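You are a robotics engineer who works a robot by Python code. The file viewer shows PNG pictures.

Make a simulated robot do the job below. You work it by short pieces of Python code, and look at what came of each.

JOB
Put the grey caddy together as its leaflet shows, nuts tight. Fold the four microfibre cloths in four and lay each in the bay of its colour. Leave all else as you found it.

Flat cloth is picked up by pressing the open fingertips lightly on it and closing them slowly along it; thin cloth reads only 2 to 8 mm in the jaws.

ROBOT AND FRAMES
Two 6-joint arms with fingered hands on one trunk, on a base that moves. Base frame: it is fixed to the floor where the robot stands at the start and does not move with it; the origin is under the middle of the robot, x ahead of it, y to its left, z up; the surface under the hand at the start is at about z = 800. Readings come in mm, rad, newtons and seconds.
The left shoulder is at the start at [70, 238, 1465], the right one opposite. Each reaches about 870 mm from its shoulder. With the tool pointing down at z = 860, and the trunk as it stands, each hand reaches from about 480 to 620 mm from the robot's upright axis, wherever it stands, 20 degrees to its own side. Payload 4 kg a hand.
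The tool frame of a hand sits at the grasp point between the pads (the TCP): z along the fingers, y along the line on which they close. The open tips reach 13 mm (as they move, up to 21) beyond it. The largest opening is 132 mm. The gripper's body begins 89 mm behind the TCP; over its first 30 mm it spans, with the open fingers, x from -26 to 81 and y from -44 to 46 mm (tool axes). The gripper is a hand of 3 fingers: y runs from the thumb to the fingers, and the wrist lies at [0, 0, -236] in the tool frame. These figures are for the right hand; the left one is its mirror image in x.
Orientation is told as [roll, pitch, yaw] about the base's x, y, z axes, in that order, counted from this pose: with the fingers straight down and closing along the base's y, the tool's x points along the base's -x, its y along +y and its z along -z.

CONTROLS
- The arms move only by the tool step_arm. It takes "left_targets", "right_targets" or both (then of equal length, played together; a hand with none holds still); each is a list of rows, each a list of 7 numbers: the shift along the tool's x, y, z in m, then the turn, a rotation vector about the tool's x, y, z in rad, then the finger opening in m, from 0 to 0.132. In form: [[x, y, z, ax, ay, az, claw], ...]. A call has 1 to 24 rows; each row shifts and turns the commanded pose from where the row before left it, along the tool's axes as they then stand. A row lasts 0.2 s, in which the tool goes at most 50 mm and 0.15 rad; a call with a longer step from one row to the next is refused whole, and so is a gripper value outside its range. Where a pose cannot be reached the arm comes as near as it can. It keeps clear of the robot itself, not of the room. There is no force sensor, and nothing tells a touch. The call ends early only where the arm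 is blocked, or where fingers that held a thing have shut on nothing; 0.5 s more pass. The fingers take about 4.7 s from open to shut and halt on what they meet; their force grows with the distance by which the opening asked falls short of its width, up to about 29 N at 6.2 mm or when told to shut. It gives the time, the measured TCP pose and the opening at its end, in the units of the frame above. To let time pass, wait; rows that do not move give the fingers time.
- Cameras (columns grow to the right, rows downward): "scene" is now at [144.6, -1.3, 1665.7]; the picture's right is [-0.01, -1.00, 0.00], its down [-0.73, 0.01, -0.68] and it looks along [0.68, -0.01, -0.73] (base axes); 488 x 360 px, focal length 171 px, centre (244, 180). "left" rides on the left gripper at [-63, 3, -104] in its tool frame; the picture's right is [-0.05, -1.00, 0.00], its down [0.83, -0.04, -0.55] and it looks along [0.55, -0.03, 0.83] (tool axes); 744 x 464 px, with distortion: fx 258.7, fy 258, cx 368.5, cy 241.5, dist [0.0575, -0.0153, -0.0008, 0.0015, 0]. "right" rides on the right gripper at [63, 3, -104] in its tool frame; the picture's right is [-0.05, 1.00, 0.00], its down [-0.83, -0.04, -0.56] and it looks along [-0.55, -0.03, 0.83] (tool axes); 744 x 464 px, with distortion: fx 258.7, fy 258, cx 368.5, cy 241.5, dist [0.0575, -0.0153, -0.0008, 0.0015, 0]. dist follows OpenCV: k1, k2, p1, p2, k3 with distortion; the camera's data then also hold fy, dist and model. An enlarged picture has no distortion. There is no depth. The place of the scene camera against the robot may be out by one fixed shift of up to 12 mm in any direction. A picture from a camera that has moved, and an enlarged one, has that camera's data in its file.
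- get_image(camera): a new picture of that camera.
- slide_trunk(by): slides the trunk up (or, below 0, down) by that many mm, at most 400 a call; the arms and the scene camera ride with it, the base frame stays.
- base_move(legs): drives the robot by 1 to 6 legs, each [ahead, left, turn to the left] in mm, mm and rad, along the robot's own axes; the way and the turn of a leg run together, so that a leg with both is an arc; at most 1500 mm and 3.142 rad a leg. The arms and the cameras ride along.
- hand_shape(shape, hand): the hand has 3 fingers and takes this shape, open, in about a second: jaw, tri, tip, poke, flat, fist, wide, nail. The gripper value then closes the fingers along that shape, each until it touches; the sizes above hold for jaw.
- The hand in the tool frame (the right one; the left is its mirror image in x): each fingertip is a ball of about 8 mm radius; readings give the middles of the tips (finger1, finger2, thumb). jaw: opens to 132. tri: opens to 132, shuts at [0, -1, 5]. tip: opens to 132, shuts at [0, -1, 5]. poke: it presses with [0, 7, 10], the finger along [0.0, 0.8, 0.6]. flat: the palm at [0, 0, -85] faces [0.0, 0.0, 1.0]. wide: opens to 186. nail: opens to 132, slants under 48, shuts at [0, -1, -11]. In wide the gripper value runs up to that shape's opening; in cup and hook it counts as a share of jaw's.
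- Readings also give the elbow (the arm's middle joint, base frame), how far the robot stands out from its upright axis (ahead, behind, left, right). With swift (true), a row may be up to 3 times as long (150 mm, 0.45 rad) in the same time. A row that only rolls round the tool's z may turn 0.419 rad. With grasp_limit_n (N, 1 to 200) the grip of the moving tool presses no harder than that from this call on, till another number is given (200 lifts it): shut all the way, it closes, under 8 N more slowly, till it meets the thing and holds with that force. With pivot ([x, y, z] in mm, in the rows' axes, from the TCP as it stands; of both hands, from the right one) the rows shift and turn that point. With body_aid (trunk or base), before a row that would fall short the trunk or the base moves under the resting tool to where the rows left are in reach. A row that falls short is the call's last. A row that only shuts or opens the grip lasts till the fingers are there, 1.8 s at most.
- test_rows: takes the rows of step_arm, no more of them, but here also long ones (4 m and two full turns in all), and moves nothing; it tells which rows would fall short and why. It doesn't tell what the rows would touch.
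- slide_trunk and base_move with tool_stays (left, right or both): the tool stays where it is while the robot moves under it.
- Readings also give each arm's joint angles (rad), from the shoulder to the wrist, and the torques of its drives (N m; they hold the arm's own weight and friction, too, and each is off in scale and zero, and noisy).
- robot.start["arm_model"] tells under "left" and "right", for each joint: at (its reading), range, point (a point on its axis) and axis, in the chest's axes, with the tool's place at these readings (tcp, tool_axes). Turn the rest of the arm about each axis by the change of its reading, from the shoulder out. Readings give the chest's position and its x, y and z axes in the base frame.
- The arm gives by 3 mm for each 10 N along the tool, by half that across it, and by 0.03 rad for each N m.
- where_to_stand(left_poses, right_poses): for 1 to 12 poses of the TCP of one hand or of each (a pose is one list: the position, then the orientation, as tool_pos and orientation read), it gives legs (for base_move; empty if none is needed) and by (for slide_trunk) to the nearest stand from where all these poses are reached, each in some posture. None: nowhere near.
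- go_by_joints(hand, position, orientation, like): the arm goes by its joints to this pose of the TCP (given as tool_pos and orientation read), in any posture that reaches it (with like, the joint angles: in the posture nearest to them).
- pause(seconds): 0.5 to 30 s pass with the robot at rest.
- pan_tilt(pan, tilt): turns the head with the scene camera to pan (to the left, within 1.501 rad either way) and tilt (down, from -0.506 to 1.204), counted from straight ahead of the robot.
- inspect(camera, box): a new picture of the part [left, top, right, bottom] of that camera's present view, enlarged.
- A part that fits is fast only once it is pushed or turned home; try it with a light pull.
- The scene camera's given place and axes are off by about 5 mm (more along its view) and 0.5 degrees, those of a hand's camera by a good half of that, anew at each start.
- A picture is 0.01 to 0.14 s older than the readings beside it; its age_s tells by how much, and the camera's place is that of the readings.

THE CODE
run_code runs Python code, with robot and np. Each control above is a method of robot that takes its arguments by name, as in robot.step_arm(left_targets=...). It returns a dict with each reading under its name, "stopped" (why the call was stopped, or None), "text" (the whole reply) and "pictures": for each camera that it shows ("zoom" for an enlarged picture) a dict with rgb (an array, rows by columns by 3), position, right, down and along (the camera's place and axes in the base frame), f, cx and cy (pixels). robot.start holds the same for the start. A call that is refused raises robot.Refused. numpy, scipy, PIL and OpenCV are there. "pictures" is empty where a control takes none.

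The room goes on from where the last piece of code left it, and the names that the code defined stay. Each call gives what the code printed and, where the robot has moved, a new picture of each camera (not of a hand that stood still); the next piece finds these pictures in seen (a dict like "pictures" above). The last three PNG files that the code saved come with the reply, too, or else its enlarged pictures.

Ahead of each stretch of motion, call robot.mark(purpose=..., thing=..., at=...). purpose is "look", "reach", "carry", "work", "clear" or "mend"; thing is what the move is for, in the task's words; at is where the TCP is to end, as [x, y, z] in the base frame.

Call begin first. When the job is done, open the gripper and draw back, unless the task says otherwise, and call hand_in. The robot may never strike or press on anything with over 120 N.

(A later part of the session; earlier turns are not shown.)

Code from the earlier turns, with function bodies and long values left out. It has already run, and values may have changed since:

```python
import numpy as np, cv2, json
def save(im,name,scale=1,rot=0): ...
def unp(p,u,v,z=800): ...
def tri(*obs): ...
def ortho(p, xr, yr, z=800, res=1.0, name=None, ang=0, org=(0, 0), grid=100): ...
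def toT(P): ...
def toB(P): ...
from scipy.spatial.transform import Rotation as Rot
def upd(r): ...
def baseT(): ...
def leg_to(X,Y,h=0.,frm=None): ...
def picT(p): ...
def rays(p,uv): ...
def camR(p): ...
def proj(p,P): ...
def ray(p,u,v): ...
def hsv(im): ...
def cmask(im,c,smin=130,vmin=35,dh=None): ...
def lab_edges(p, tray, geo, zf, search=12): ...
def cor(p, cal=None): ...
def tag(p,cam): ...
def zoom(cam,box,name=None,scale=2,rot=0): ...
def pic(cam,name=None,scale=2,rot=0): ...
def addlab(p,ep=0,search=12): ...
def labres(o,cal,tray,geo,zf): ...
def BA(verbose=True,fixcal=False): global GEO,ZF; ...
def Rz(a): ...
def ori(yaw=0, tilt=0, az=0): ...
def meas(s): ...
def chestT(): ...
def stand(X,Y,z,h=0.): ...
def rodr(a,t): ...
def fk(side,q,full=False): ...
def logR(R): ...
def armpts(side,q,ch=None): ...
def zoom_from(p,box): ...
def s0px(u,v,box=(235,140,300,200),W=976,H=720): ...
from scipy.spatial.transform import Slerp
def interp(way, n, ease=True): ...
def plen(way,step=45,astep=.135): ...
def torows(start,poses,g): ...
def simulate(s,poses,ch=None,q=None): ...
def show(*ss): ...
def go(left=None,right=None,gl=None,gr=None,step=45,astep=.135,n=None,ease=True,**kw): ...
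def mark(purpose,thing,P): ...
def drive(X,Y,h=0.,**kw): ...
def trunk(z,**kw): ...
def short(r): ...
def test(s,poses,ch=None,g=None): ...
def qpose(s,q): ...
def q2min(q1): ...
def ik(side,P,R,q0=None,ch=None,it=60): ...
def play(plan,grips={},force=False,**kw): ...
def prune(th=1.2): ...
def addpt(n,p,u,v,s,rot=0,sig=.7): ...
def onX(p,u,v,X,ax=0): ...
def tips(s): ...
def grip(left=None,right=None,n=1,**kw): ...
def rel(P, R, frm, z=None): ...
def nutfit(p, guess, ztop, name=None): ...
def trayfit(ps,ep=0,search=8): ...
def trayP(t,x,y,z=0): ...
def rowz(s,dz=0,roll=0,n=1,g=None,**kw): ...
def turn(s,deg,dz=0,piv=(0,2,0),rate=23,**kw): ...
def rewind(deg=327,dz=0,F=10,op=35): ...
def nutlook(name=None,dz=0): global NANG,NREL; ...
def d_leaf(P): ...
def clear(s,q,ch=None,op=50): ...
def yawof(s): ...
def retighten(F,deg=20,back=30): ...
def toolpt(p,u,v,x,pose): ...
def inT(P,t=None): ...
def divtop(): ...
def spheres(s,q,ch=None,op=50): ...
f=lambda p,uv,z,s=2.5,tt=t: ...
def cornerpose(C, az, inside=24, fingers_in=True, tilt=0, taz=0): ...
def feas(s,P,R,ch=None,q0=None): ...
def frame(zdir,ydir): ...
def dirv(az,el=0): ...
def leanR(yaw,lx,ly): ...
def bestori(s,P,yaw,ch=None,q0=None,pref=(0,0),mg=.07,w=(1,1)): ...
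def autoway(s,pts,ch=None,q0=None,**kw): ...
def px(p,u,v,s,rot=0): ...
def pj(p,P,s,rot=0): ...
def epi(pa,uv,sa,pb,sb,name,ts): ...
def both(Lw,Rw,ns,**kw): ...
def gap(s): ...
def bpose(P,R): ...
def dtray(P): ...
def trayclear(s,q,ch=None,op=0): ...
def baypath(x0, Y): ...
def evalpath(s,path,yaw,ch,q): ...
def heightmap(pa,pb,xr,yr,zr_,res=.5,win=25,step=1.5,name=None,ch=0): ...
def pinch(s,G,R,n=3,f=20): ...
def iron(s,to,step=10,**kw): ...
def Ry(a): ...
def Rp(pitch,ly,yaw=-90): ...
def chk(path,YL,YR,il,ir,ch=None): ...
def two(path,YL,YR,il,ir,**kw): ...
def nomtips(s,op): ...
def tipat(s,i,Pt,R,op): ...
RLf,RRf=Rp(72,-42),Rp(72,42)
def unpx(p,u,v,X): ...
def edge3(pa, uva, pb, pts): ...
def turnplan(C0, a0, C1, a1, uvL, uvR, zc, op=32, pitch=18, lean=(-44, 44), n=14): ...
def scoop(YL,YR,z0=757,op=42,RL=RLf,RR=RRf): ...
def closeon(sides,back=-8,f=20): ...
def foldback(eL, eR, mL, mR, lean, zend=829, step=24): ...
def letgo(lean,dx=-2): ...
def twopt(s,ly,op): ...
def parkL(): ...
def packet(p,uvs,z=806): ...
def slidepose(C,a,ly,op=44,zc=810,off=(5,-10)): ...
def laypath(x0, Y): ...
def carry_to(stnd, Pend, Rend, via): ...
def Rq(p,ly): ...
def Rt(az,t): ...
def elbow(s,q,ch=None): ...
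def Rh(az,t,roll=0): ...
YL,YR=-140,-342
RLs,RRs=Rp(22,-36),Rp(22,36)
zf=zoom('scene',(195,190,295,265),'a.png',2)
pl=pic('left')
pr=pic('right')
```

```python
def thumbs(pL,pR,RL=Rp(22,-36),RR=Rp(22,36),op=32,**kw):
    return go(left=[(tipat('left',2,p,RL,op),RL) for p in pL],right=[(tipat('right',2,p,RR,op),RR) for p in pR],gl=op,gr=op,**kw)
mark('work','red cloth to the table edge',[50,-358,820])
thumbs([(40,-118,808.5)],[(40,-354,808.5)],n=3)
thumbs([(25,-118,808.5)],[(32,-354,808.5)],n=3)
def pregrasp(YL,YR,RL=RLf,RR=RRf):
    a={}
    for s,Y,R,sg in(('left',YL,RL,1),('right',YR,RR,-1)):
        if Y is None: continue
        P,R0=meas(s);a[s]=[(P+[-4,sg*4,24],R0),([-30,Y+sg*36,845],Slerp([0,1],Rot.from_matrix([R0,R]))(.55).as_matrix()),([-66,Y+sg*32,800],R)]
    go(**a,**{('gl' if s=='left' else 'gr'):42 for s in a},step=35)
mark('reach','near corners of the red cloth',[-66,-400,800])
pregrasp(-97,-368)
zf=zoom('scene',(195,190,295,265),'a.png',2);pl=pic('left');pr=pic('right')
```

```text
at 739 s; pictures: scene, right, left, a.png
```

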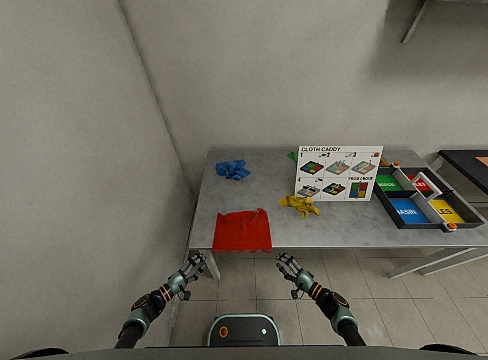

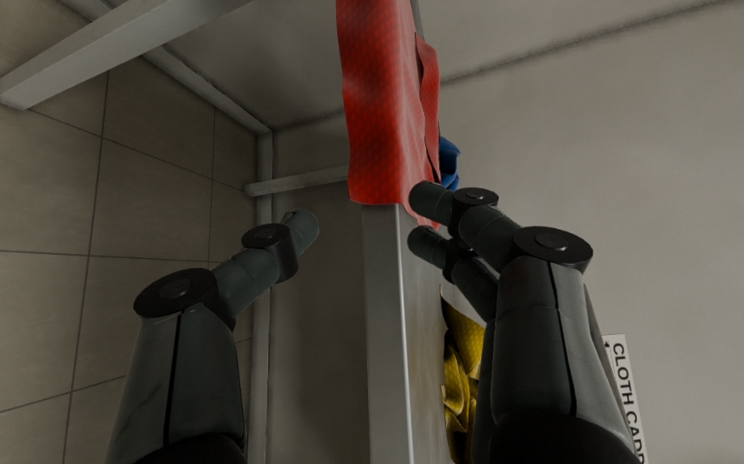

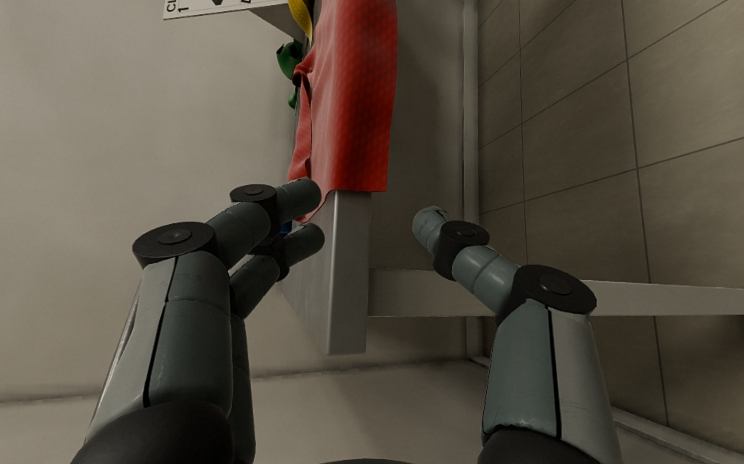

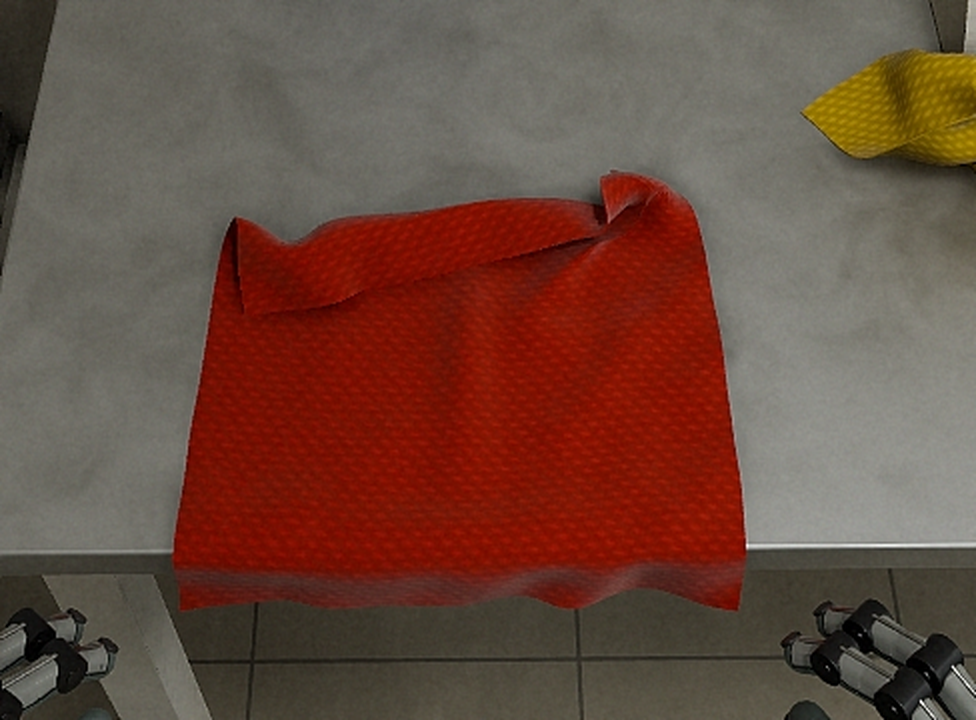

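```python
cL=tri(px(zf,183,610,2),px(pl,388,191,1));cR=tri(px(zf,738,610,2),px(pr,349,200,1));print(cL,cR)
```

```text
(array([ -20.7, -101.1,  765.6]), [1.2, 1.2]) (array([ -25.2, -370.5,  770.8]), [0.1, 0.1])
at 739 s; pictures: none, as the robot has not moved
```

```python
YL,YR=-101-13,-370.5+13
scoop(YL,YR,z0=753)
print(tips('left')[2],tips('right')[2])
zf=zoom('scene',(195,205,295,280),'a.png',2);pl=pic('left');pr=pic('right')
```

```text
[ -21.9 -114.   786.5] [ -20.7 -357.2  786.8]
at 742 s; pictures: scene, right, left, a.png
```

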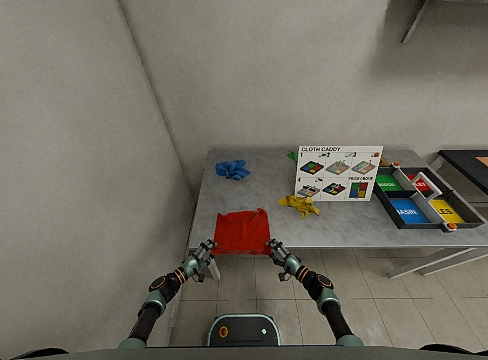

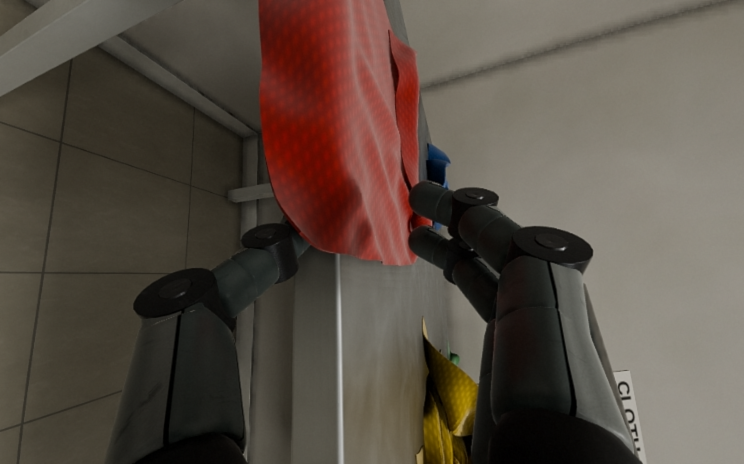

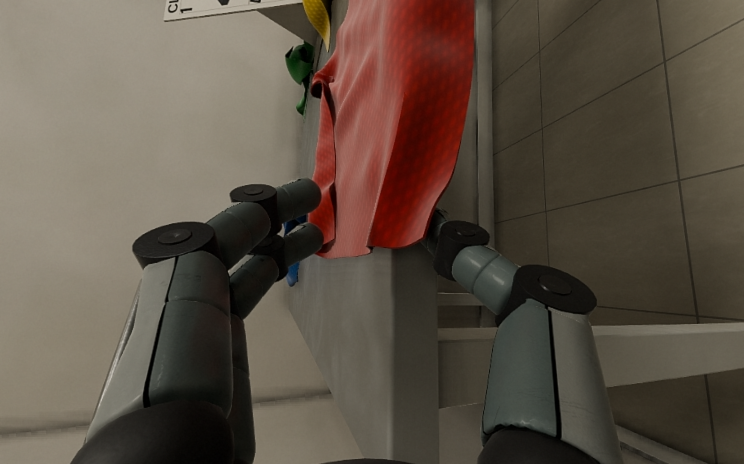

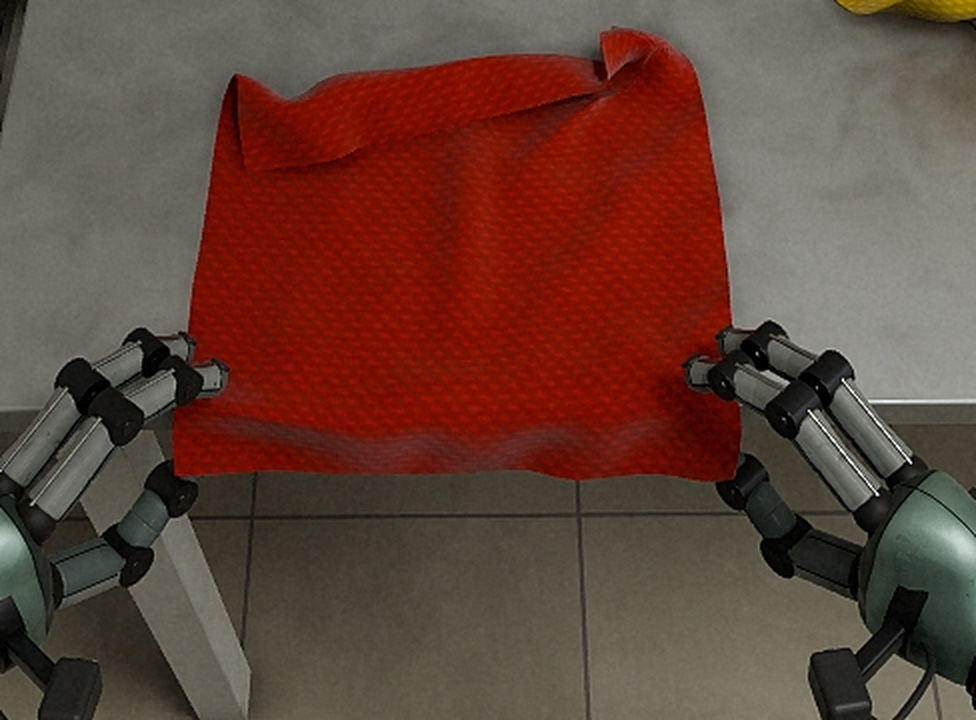

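```python
closeon(['left','right'],-10,15)
YL,YR=meas('left')[0][1]+2,meas('right')[0][1]-2;print(YL,YR,YL-YR)
mark('work','fold the red cloth',[-50,YR,1065])
two([(-10,880,58),(0,1000,35),(-10,1080,20),(-50,1070,15)],YL,YR,-42,42,step=32)
print(gap('left'),gap('right'))
zf=zoom('scene',(185,185,305,275),'a.png',2)
```

```text
{'left': [16.1, 14.9, 9.8], 'right': [21.3, 18.8, 15.9]}
-110.14509442625288 -361.7427805323805 251.5976861061276
[14.9 14.2  8. ] [21.  18.8 15.8]
at 749 s; pictures: scene, right, left, a.png
```

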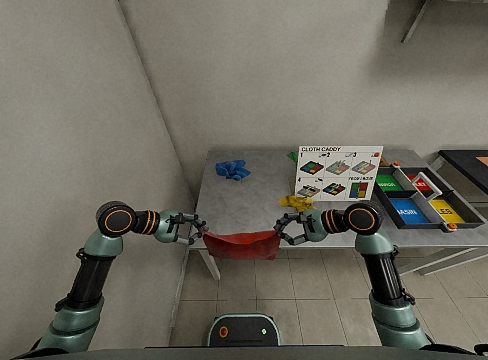

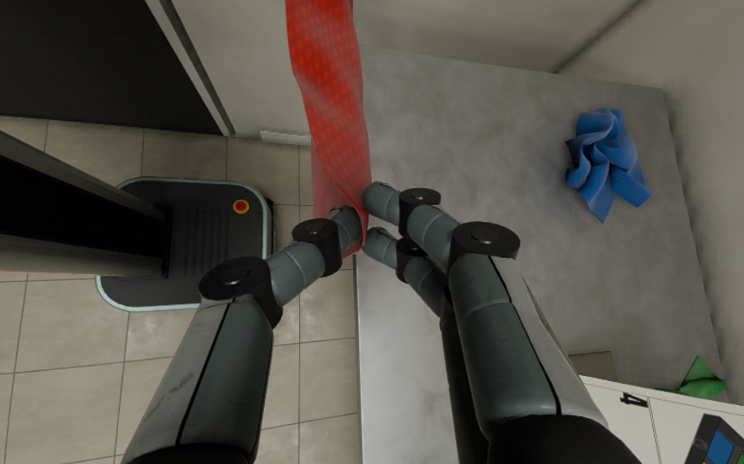

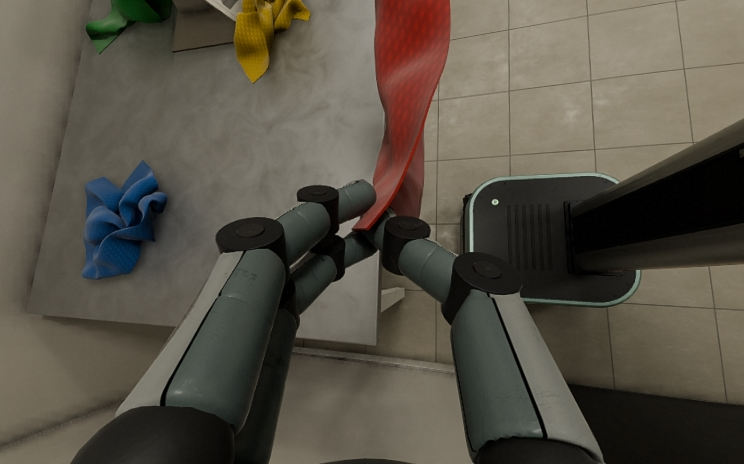

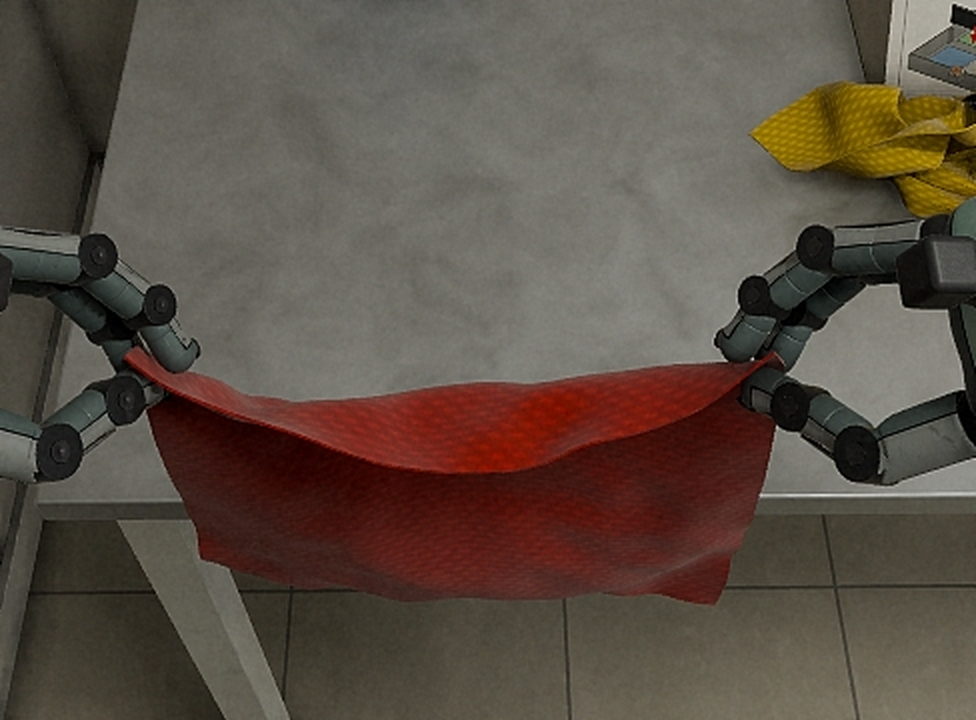

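```python
YL,YR=YL+3,YR-3
two([(-55,1005,15),(0,985,15),(70,975,20),(130,958,25),(180,932,30)],YL,YR,-42,42,step=28)
print(gap('left'),gap('right'))
zf=zoom('scene',(190,180,300,262),'a.png',2);pl=pic('left');pr=pic('right')
```

```text
[14.9 14.2  7.5] [21.  18.8 15.8]
at 754 s; pictures: scene, right, left, a.png
```

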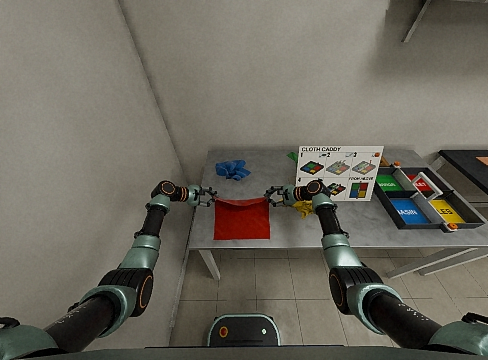

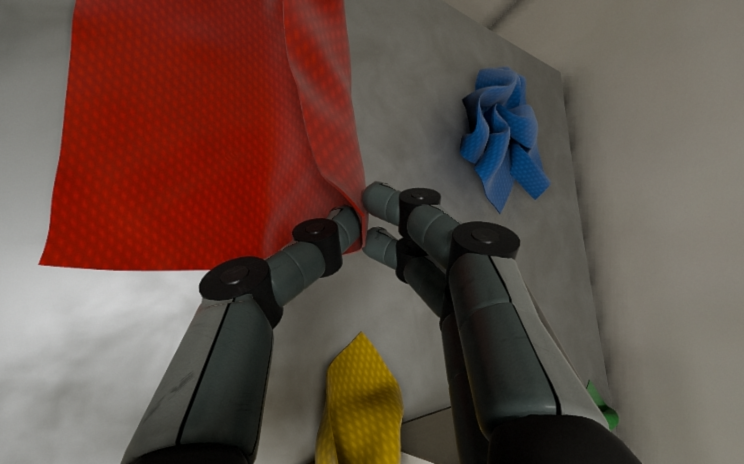

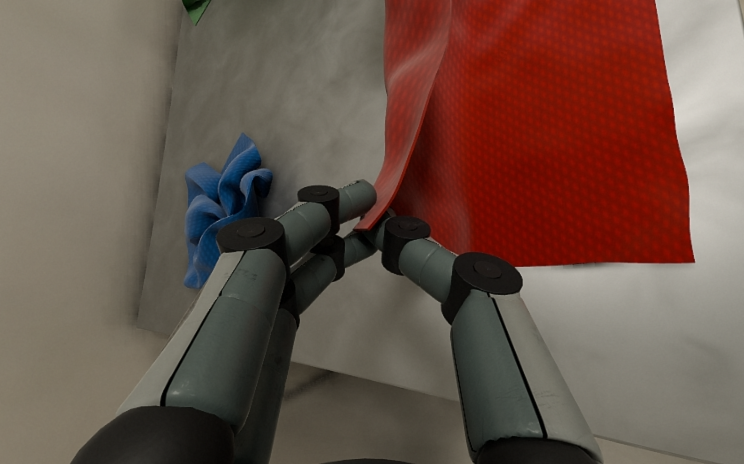

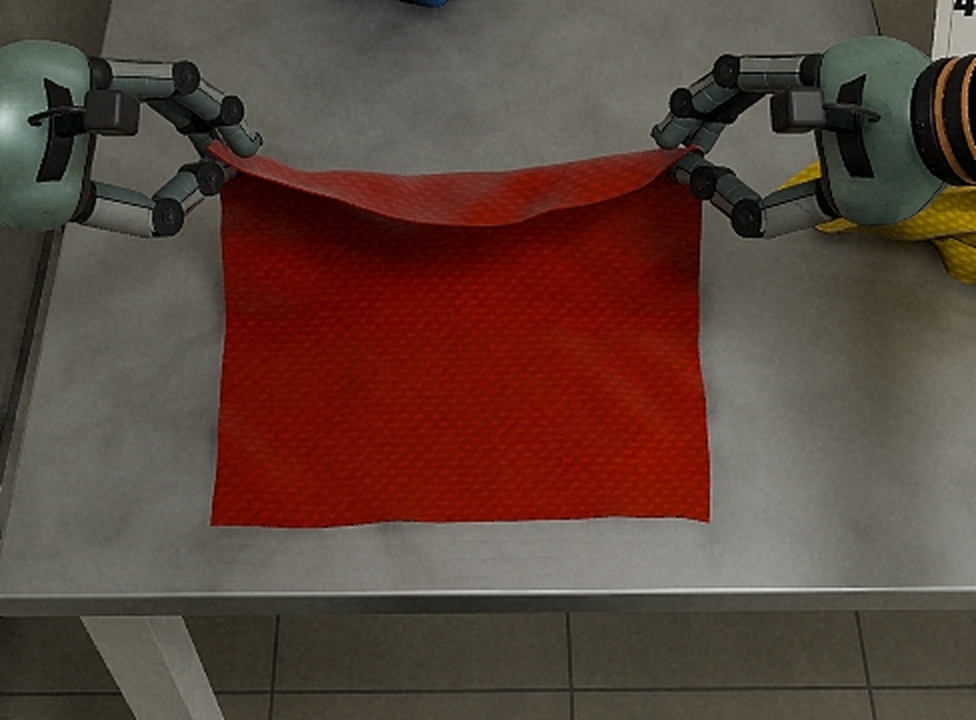

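```python
eL=unp(*px(pl,695,262,1),802);eR=unp(*px(pr,39,264,1),802);print(eL,eR,eL[1]-eR[1],unp(*px(zf,211,525,2),802),unp(*px(zf,710,522,2),802))
foldback(eL,eR,(14,5),(14,5),42,829)
zf=zoom('scene',(190,190,300,272),'a.png',2)
```

```text
[  31.9 -101.3  802. ] [  30.6 -368.6  802. ] 267.3206539788909 [  30.2 -102.7  802. ] [  29.8 -369.1  802. ]
left [  45.7 -106.4  828.3] rpy [  65.4  -20.9 -127.4] grip 0.0 q [-0.12, 0.13, 1.26, 1.57, -0.78, -1.4]
right [  44.5 -363.5  828.9] rpy [ 65.2  20.9 -52.8] grip 0.0 q [-0.13, 0.09, 1.27, 1.52, -0.77, -1.38]
[14.9 14.2  7.5] [16.7 15.3 10.9]
at 756 s; pictures: scene, right, left, a.png
```

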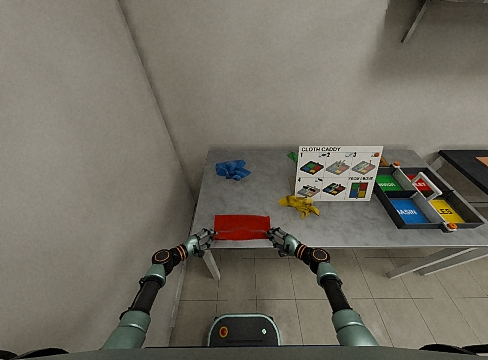

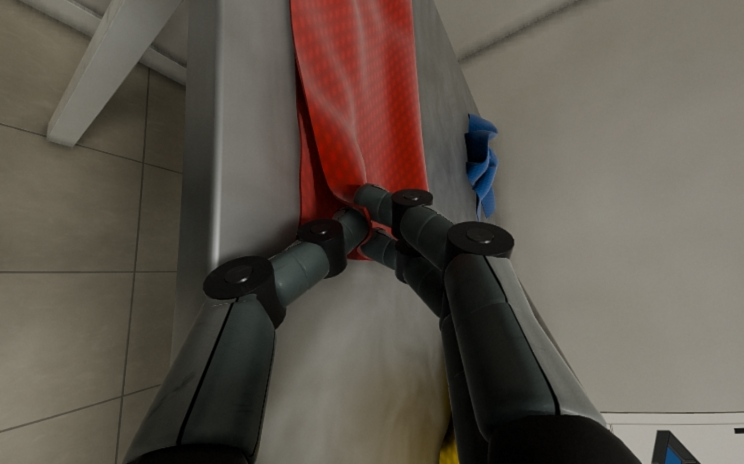

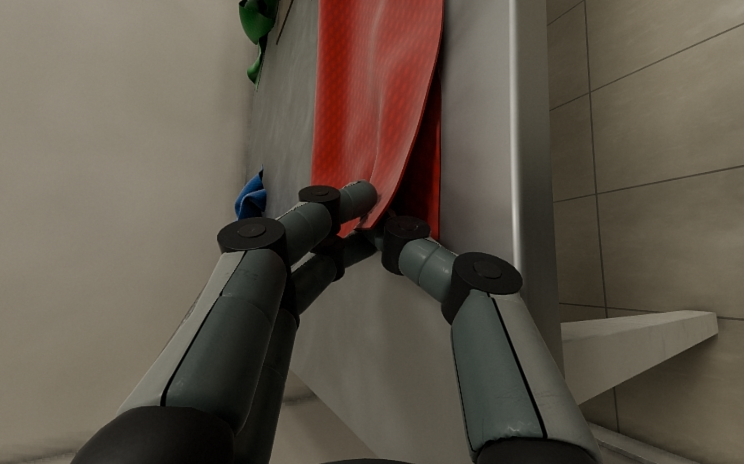

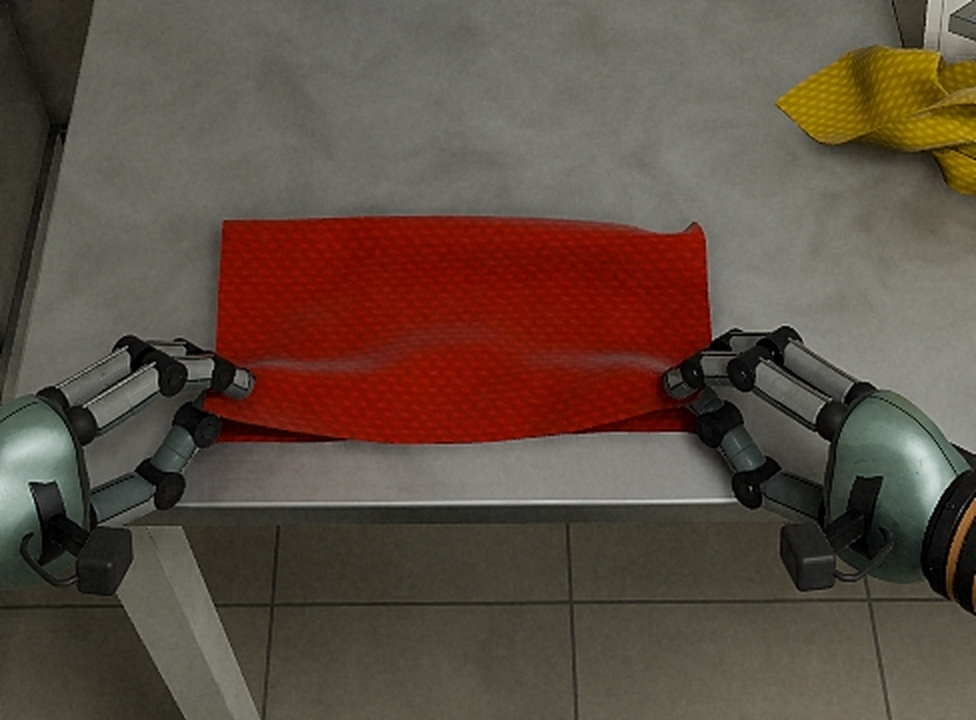

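```python
mark('clear','red cloth',[30,-395,870])
letgo(42)
zf=zoom('scene',(190,190,300,272),'a.png',2)
```

```text
at 758 s; pictures: scene, right, left, a.png
```

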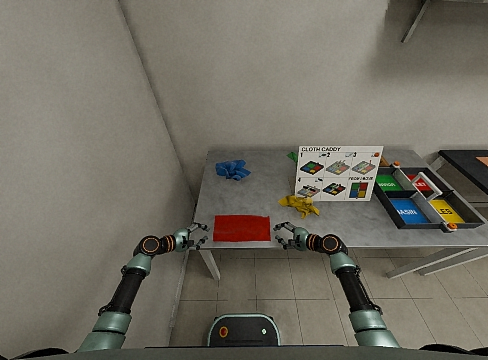

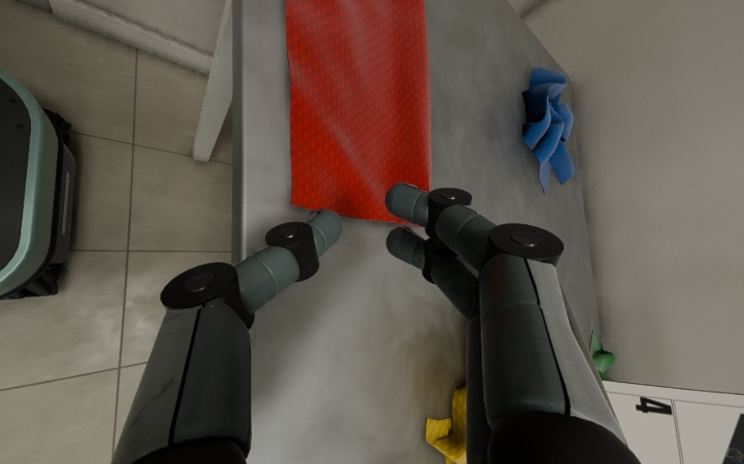

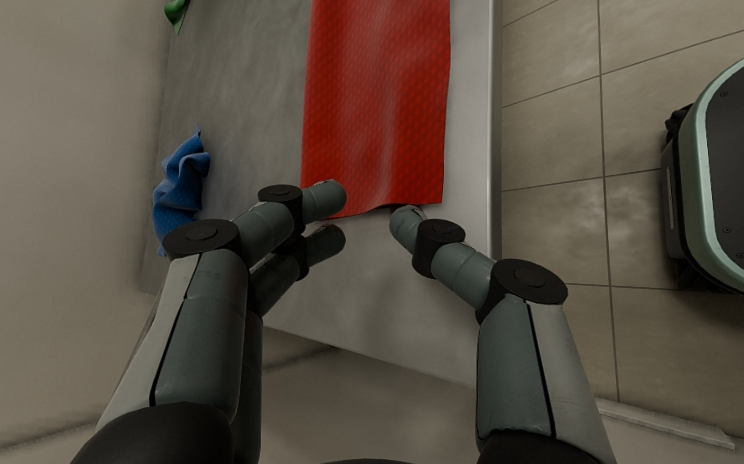

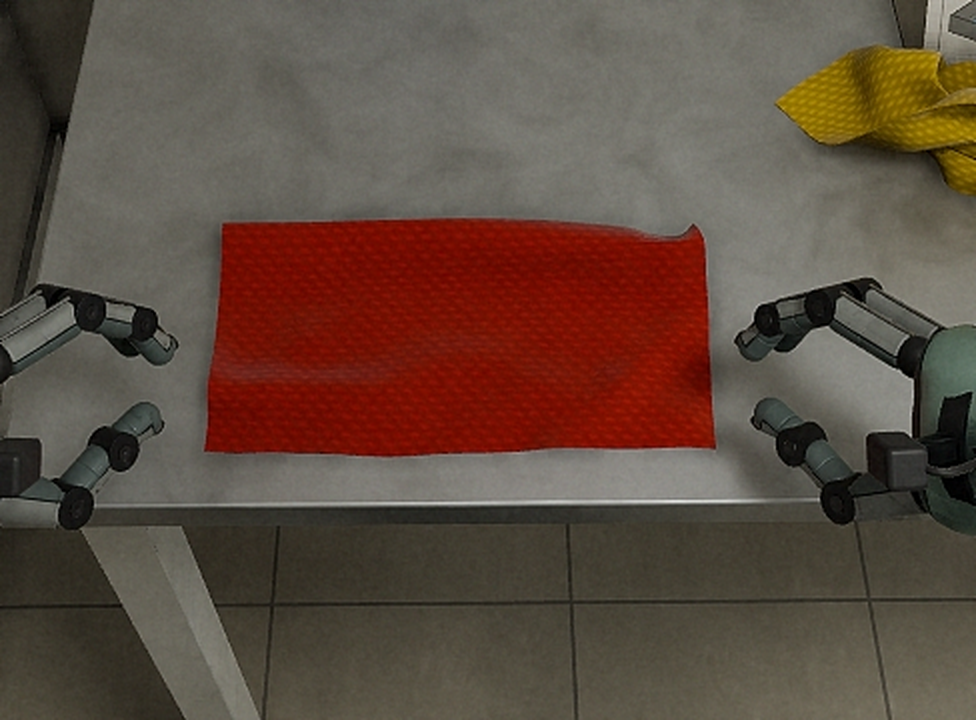

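```python
C,a,_=packet(zf,[(205,451),(716,448),(703,228),(222,224)],z=805)
Ln=272;bY=baseT()[1]
tp=turnplan(C,a+90,[-32+Ln/2,bY],180,(72,-38),(-58,40),811.5,lean=(-44,36),pitch=20)
for s in tp: print(s,simulate(s,tp[s])[:2],np.round(tp[s][0][0]),np.round(tp[s][-1][0]))
print(min(np.linalg.norm(l[0]-r[0]) for l,r in zip(tp['left'],tp['right'])))
```

```text
[[21.0, -101.0], [20.0, -371.0], [151.0, -378.0], [156.0, -95.0]] centre [  87.1 -236.4  805. ] angle -0.5 size 133 277
left (0.0424451519208579, 0.09214332187069071) [ 148. -162.  823.] [  55. -203.  823.]
right (0.06304165190108774, 0.061514772322599554) [  69. -296.  823.] [ 184. -287.  823.]
154.20372828140032
at 758 s; pictures: none, as the robot has not moved
```

```python
def doturn(tp):
    go(**{s:[(tp[s][0][0]+[0,0,30],tp[s][0][1]),tp[s][0]] for s in tp},gl=32,gr=32,step=28)
    play({s:tp[s][1:] for s in tp})
mark('work','turn the red cloth',tp['right'][-1][0])
doturn(tp)
zf=zoom('scene',(195,185,295,260),'a.png',2);pl=pic('left');pr=pic('right')
```

```text
at 764 s; pictures: scene, right, left, a.png
```

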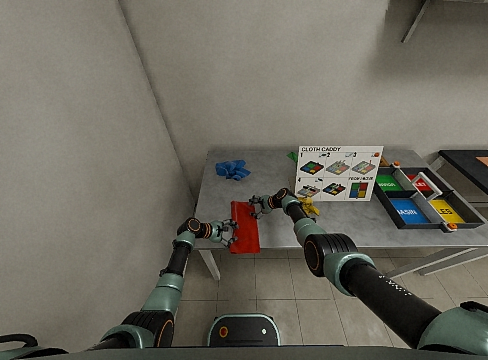

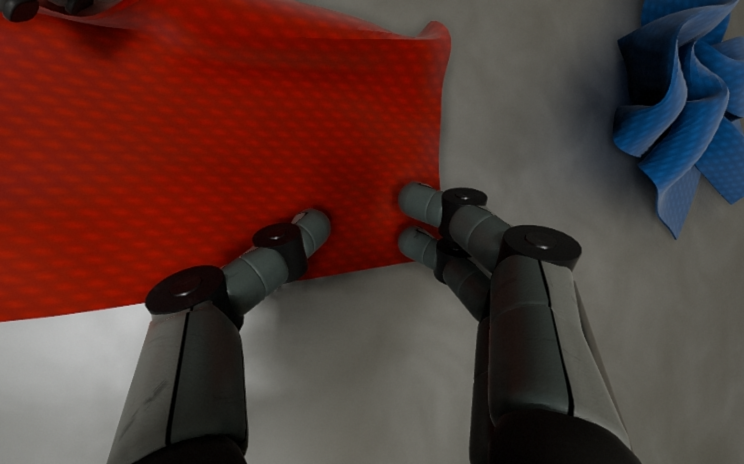

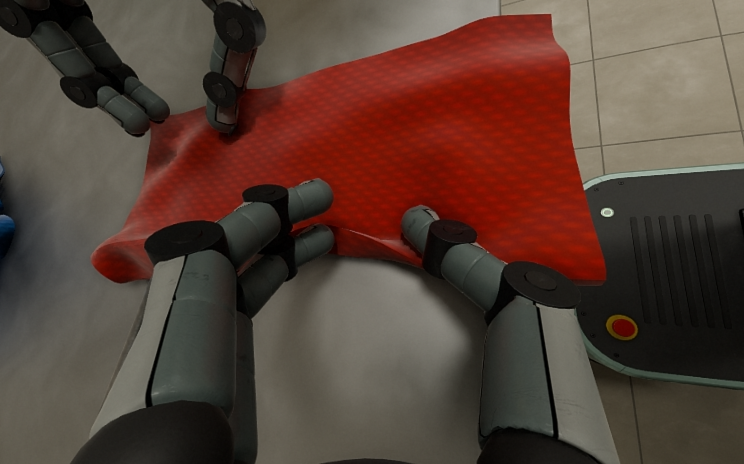

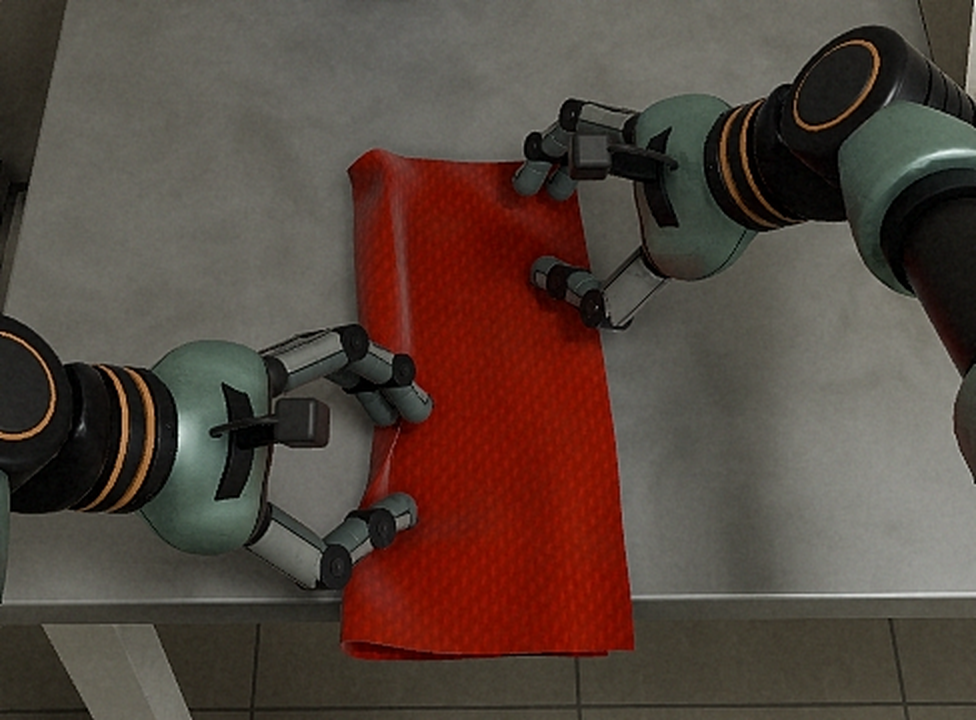

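```python
RL2,RR2=Rp(72,-47),Rp(72,47)
yl=unp(*px(zf,342,645,2),805)[1];yr=unp(*px(zf,634,649,2),803)[1];print(yl,yr)
mark('reach','end corners of the red cloth',[-66,yr-32,800])
PL,R0L=meas('left');PR,R0R=meas('right')
Lw=[(PL+[-2,6,28],R0L),([10,yl+30,862],Rp(40,-46)),([-40,yl+38,845],Rp(58,-47)),([-68,yl+32,800],RL2)]
Rw=[(PR+[-2,-8,30],R0R),([70,yr-25,868],Rp(35,42)),([-35,yr-38,848],Rp(58,47)),([-68,yr-32,800],RR2)]
play(both(Lw,Rw,[2,3,3,3]),dict(left=42,right=42))
zf=zoom('scene',(195,190,295,265),'a.png',2);pl=pic('left');pr=pic('right')
```

```text
-181.97911810291333 -317.4326059008432
at 767 s; pictures: scene, right, left, a.png
```

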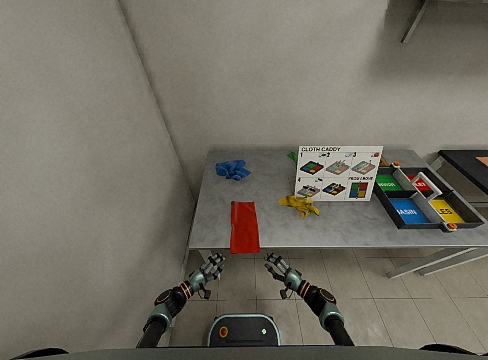

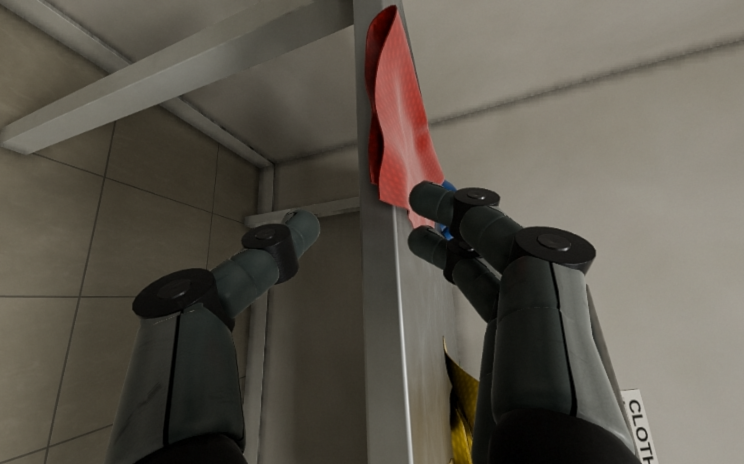

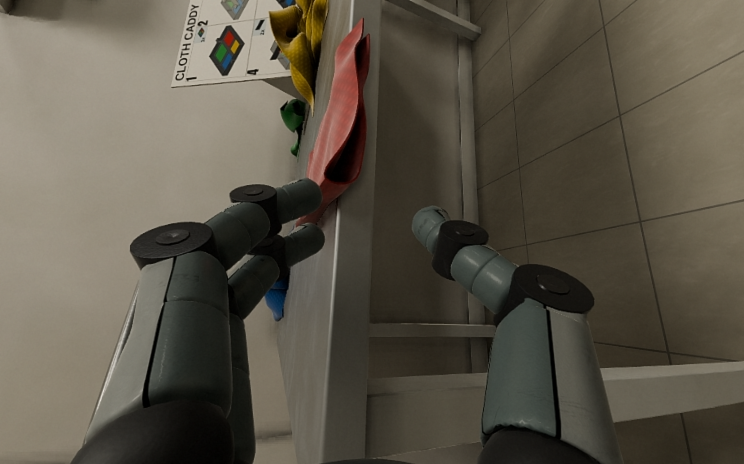

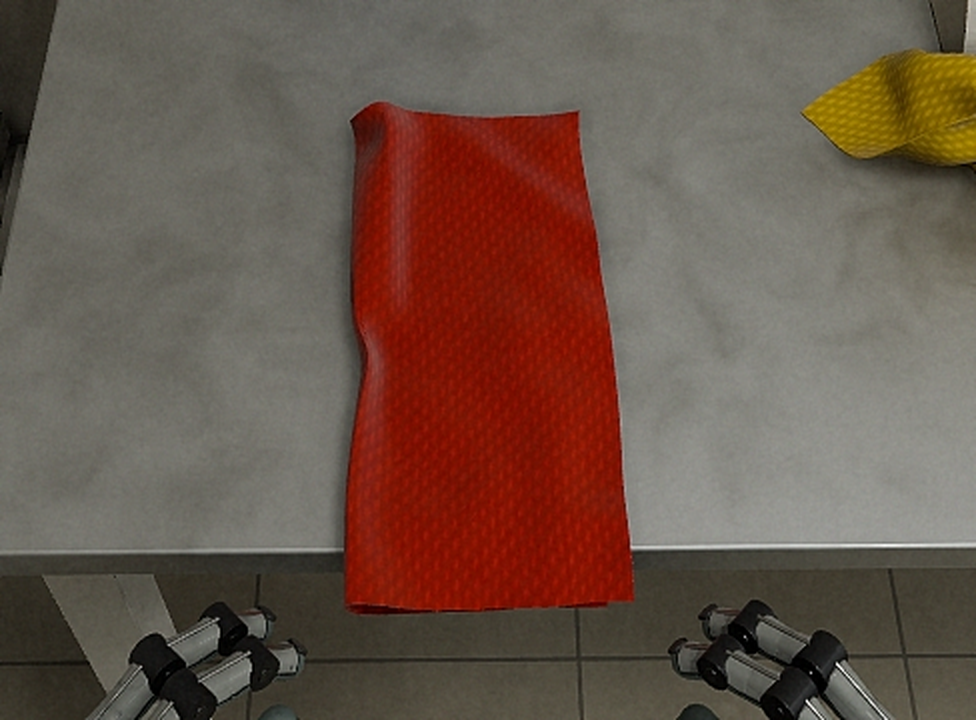

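```python
zr=zoom('right',(310,120,450,230),'a.png',2);zl=zoom('left',(280,110,420,220),'b.png',2)
print('top R',tri(px(zf,634,601,2),px(pr,379,199,1)),'bottom R',tri(px(zf,607,605,2),px(pr,372,183,1)))
print('fold',tri(px(zf,345,605,2),px(pl,338,184,1),px(pr,391,6,1)))
```

```text
top R (array([ -28.7, -318.1,  794.8]), [0.2, 0.2]) bottom R (array([ -28.8, -306. ,  790.5]), [0.1, 0.1])
fold (array([ -34.8, -182.6,  809.2]), [1.4, 2.7, 2.6])
at 767 s; pictures: a.png, b.png
```

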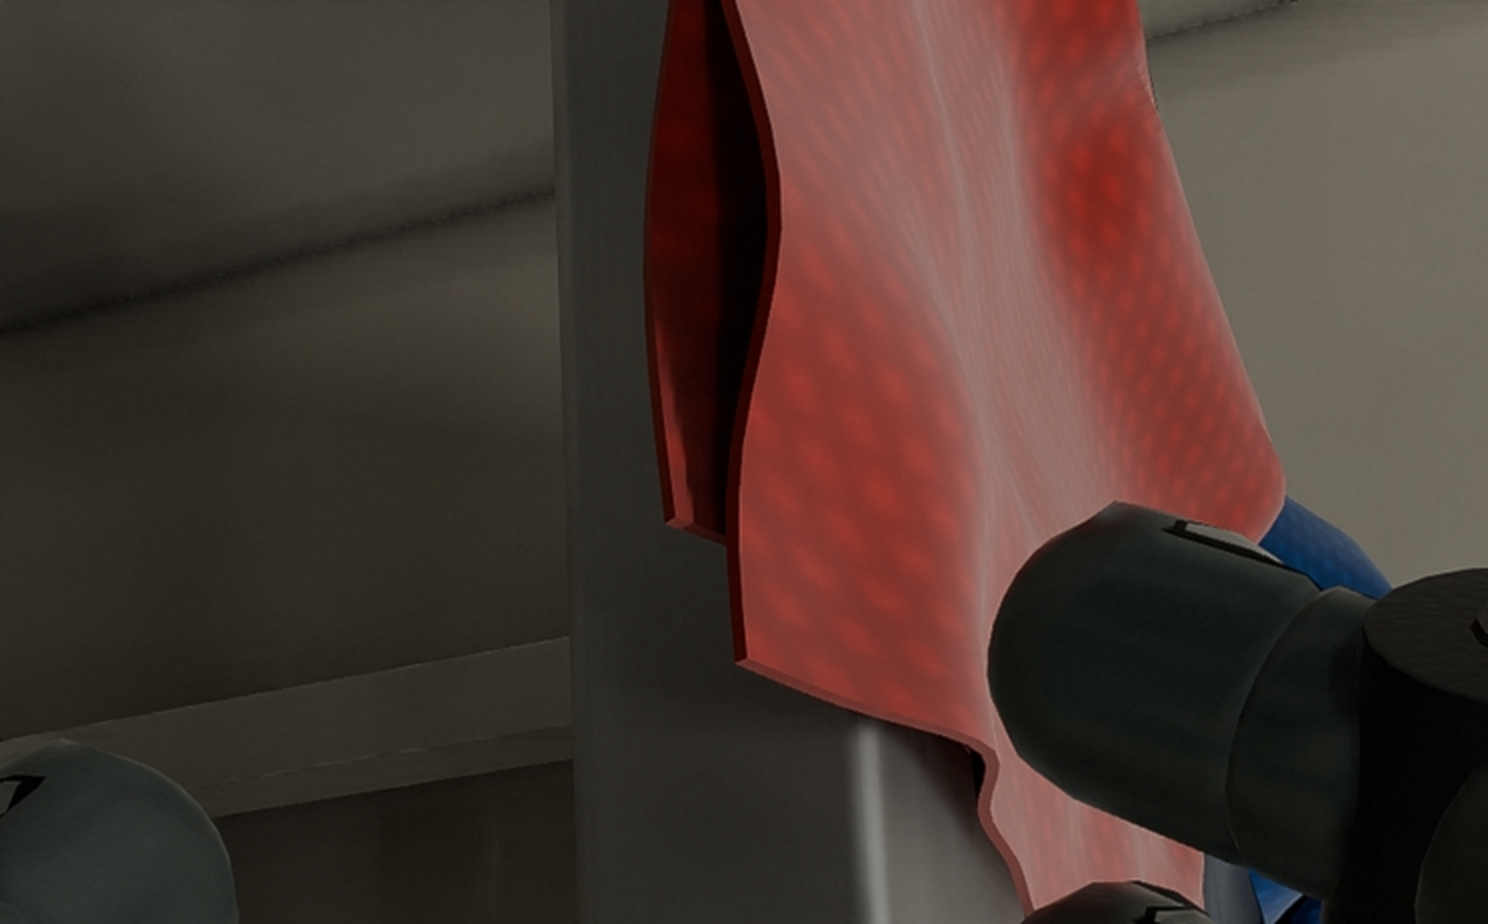

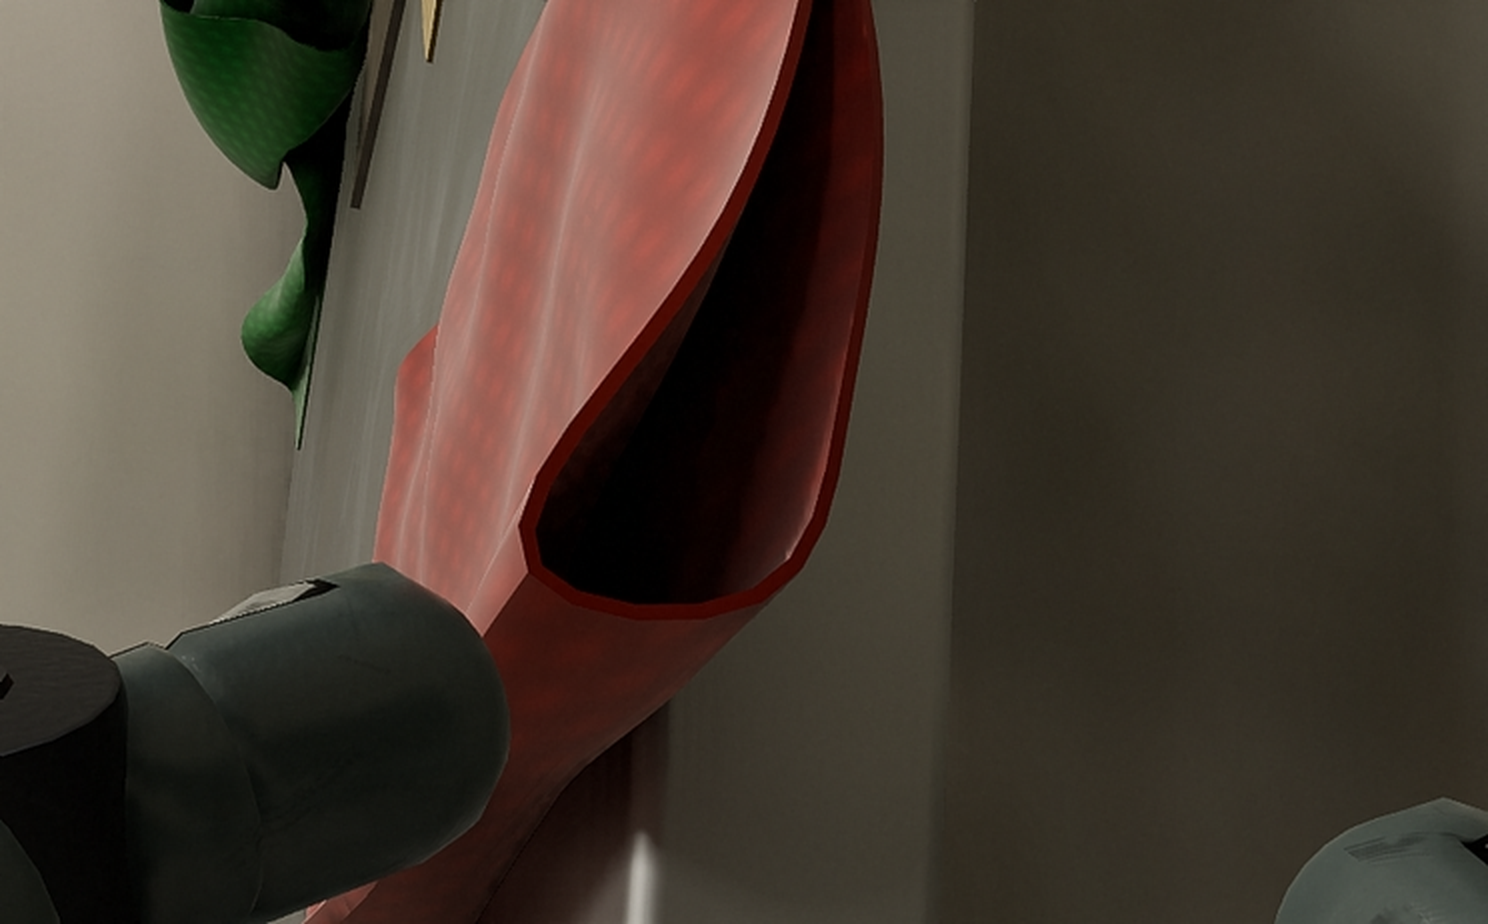

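```python
def scoop2(YL,YR,RL=RL2,RR=RR2,X=-20.5,z0=771,z1=787,op=42):
    a={}
    for s,Y,R,sg in(('left',YL,RL,1),('right',YR,RR,-1)):
        if Y is None: continue
        w=[(tipat(s,2,p,R,op),R) for p in[(X-14,Y+sg*14,z0-2),(X,Y,z0),(X-.5,Y,z1)]]
        a[s]=interp([meas(s)]+w[:2],4,False)+interp([w[1],w[2]],2,False)
    return play(a,{s:op for s in a})
scoop2(-192,-297)
closeon(['left','right'],-1,15)
pl=pic('left');pr=pic('right');zf=zoom('scene',(210,215,280,267),'a.png',2)
```

```text
{'left': [22.1, 21.6, 18.3], 'right': [21.1, 20.9, 17.2]}
at 771 s; pictures: scene, right, left, a.png
```

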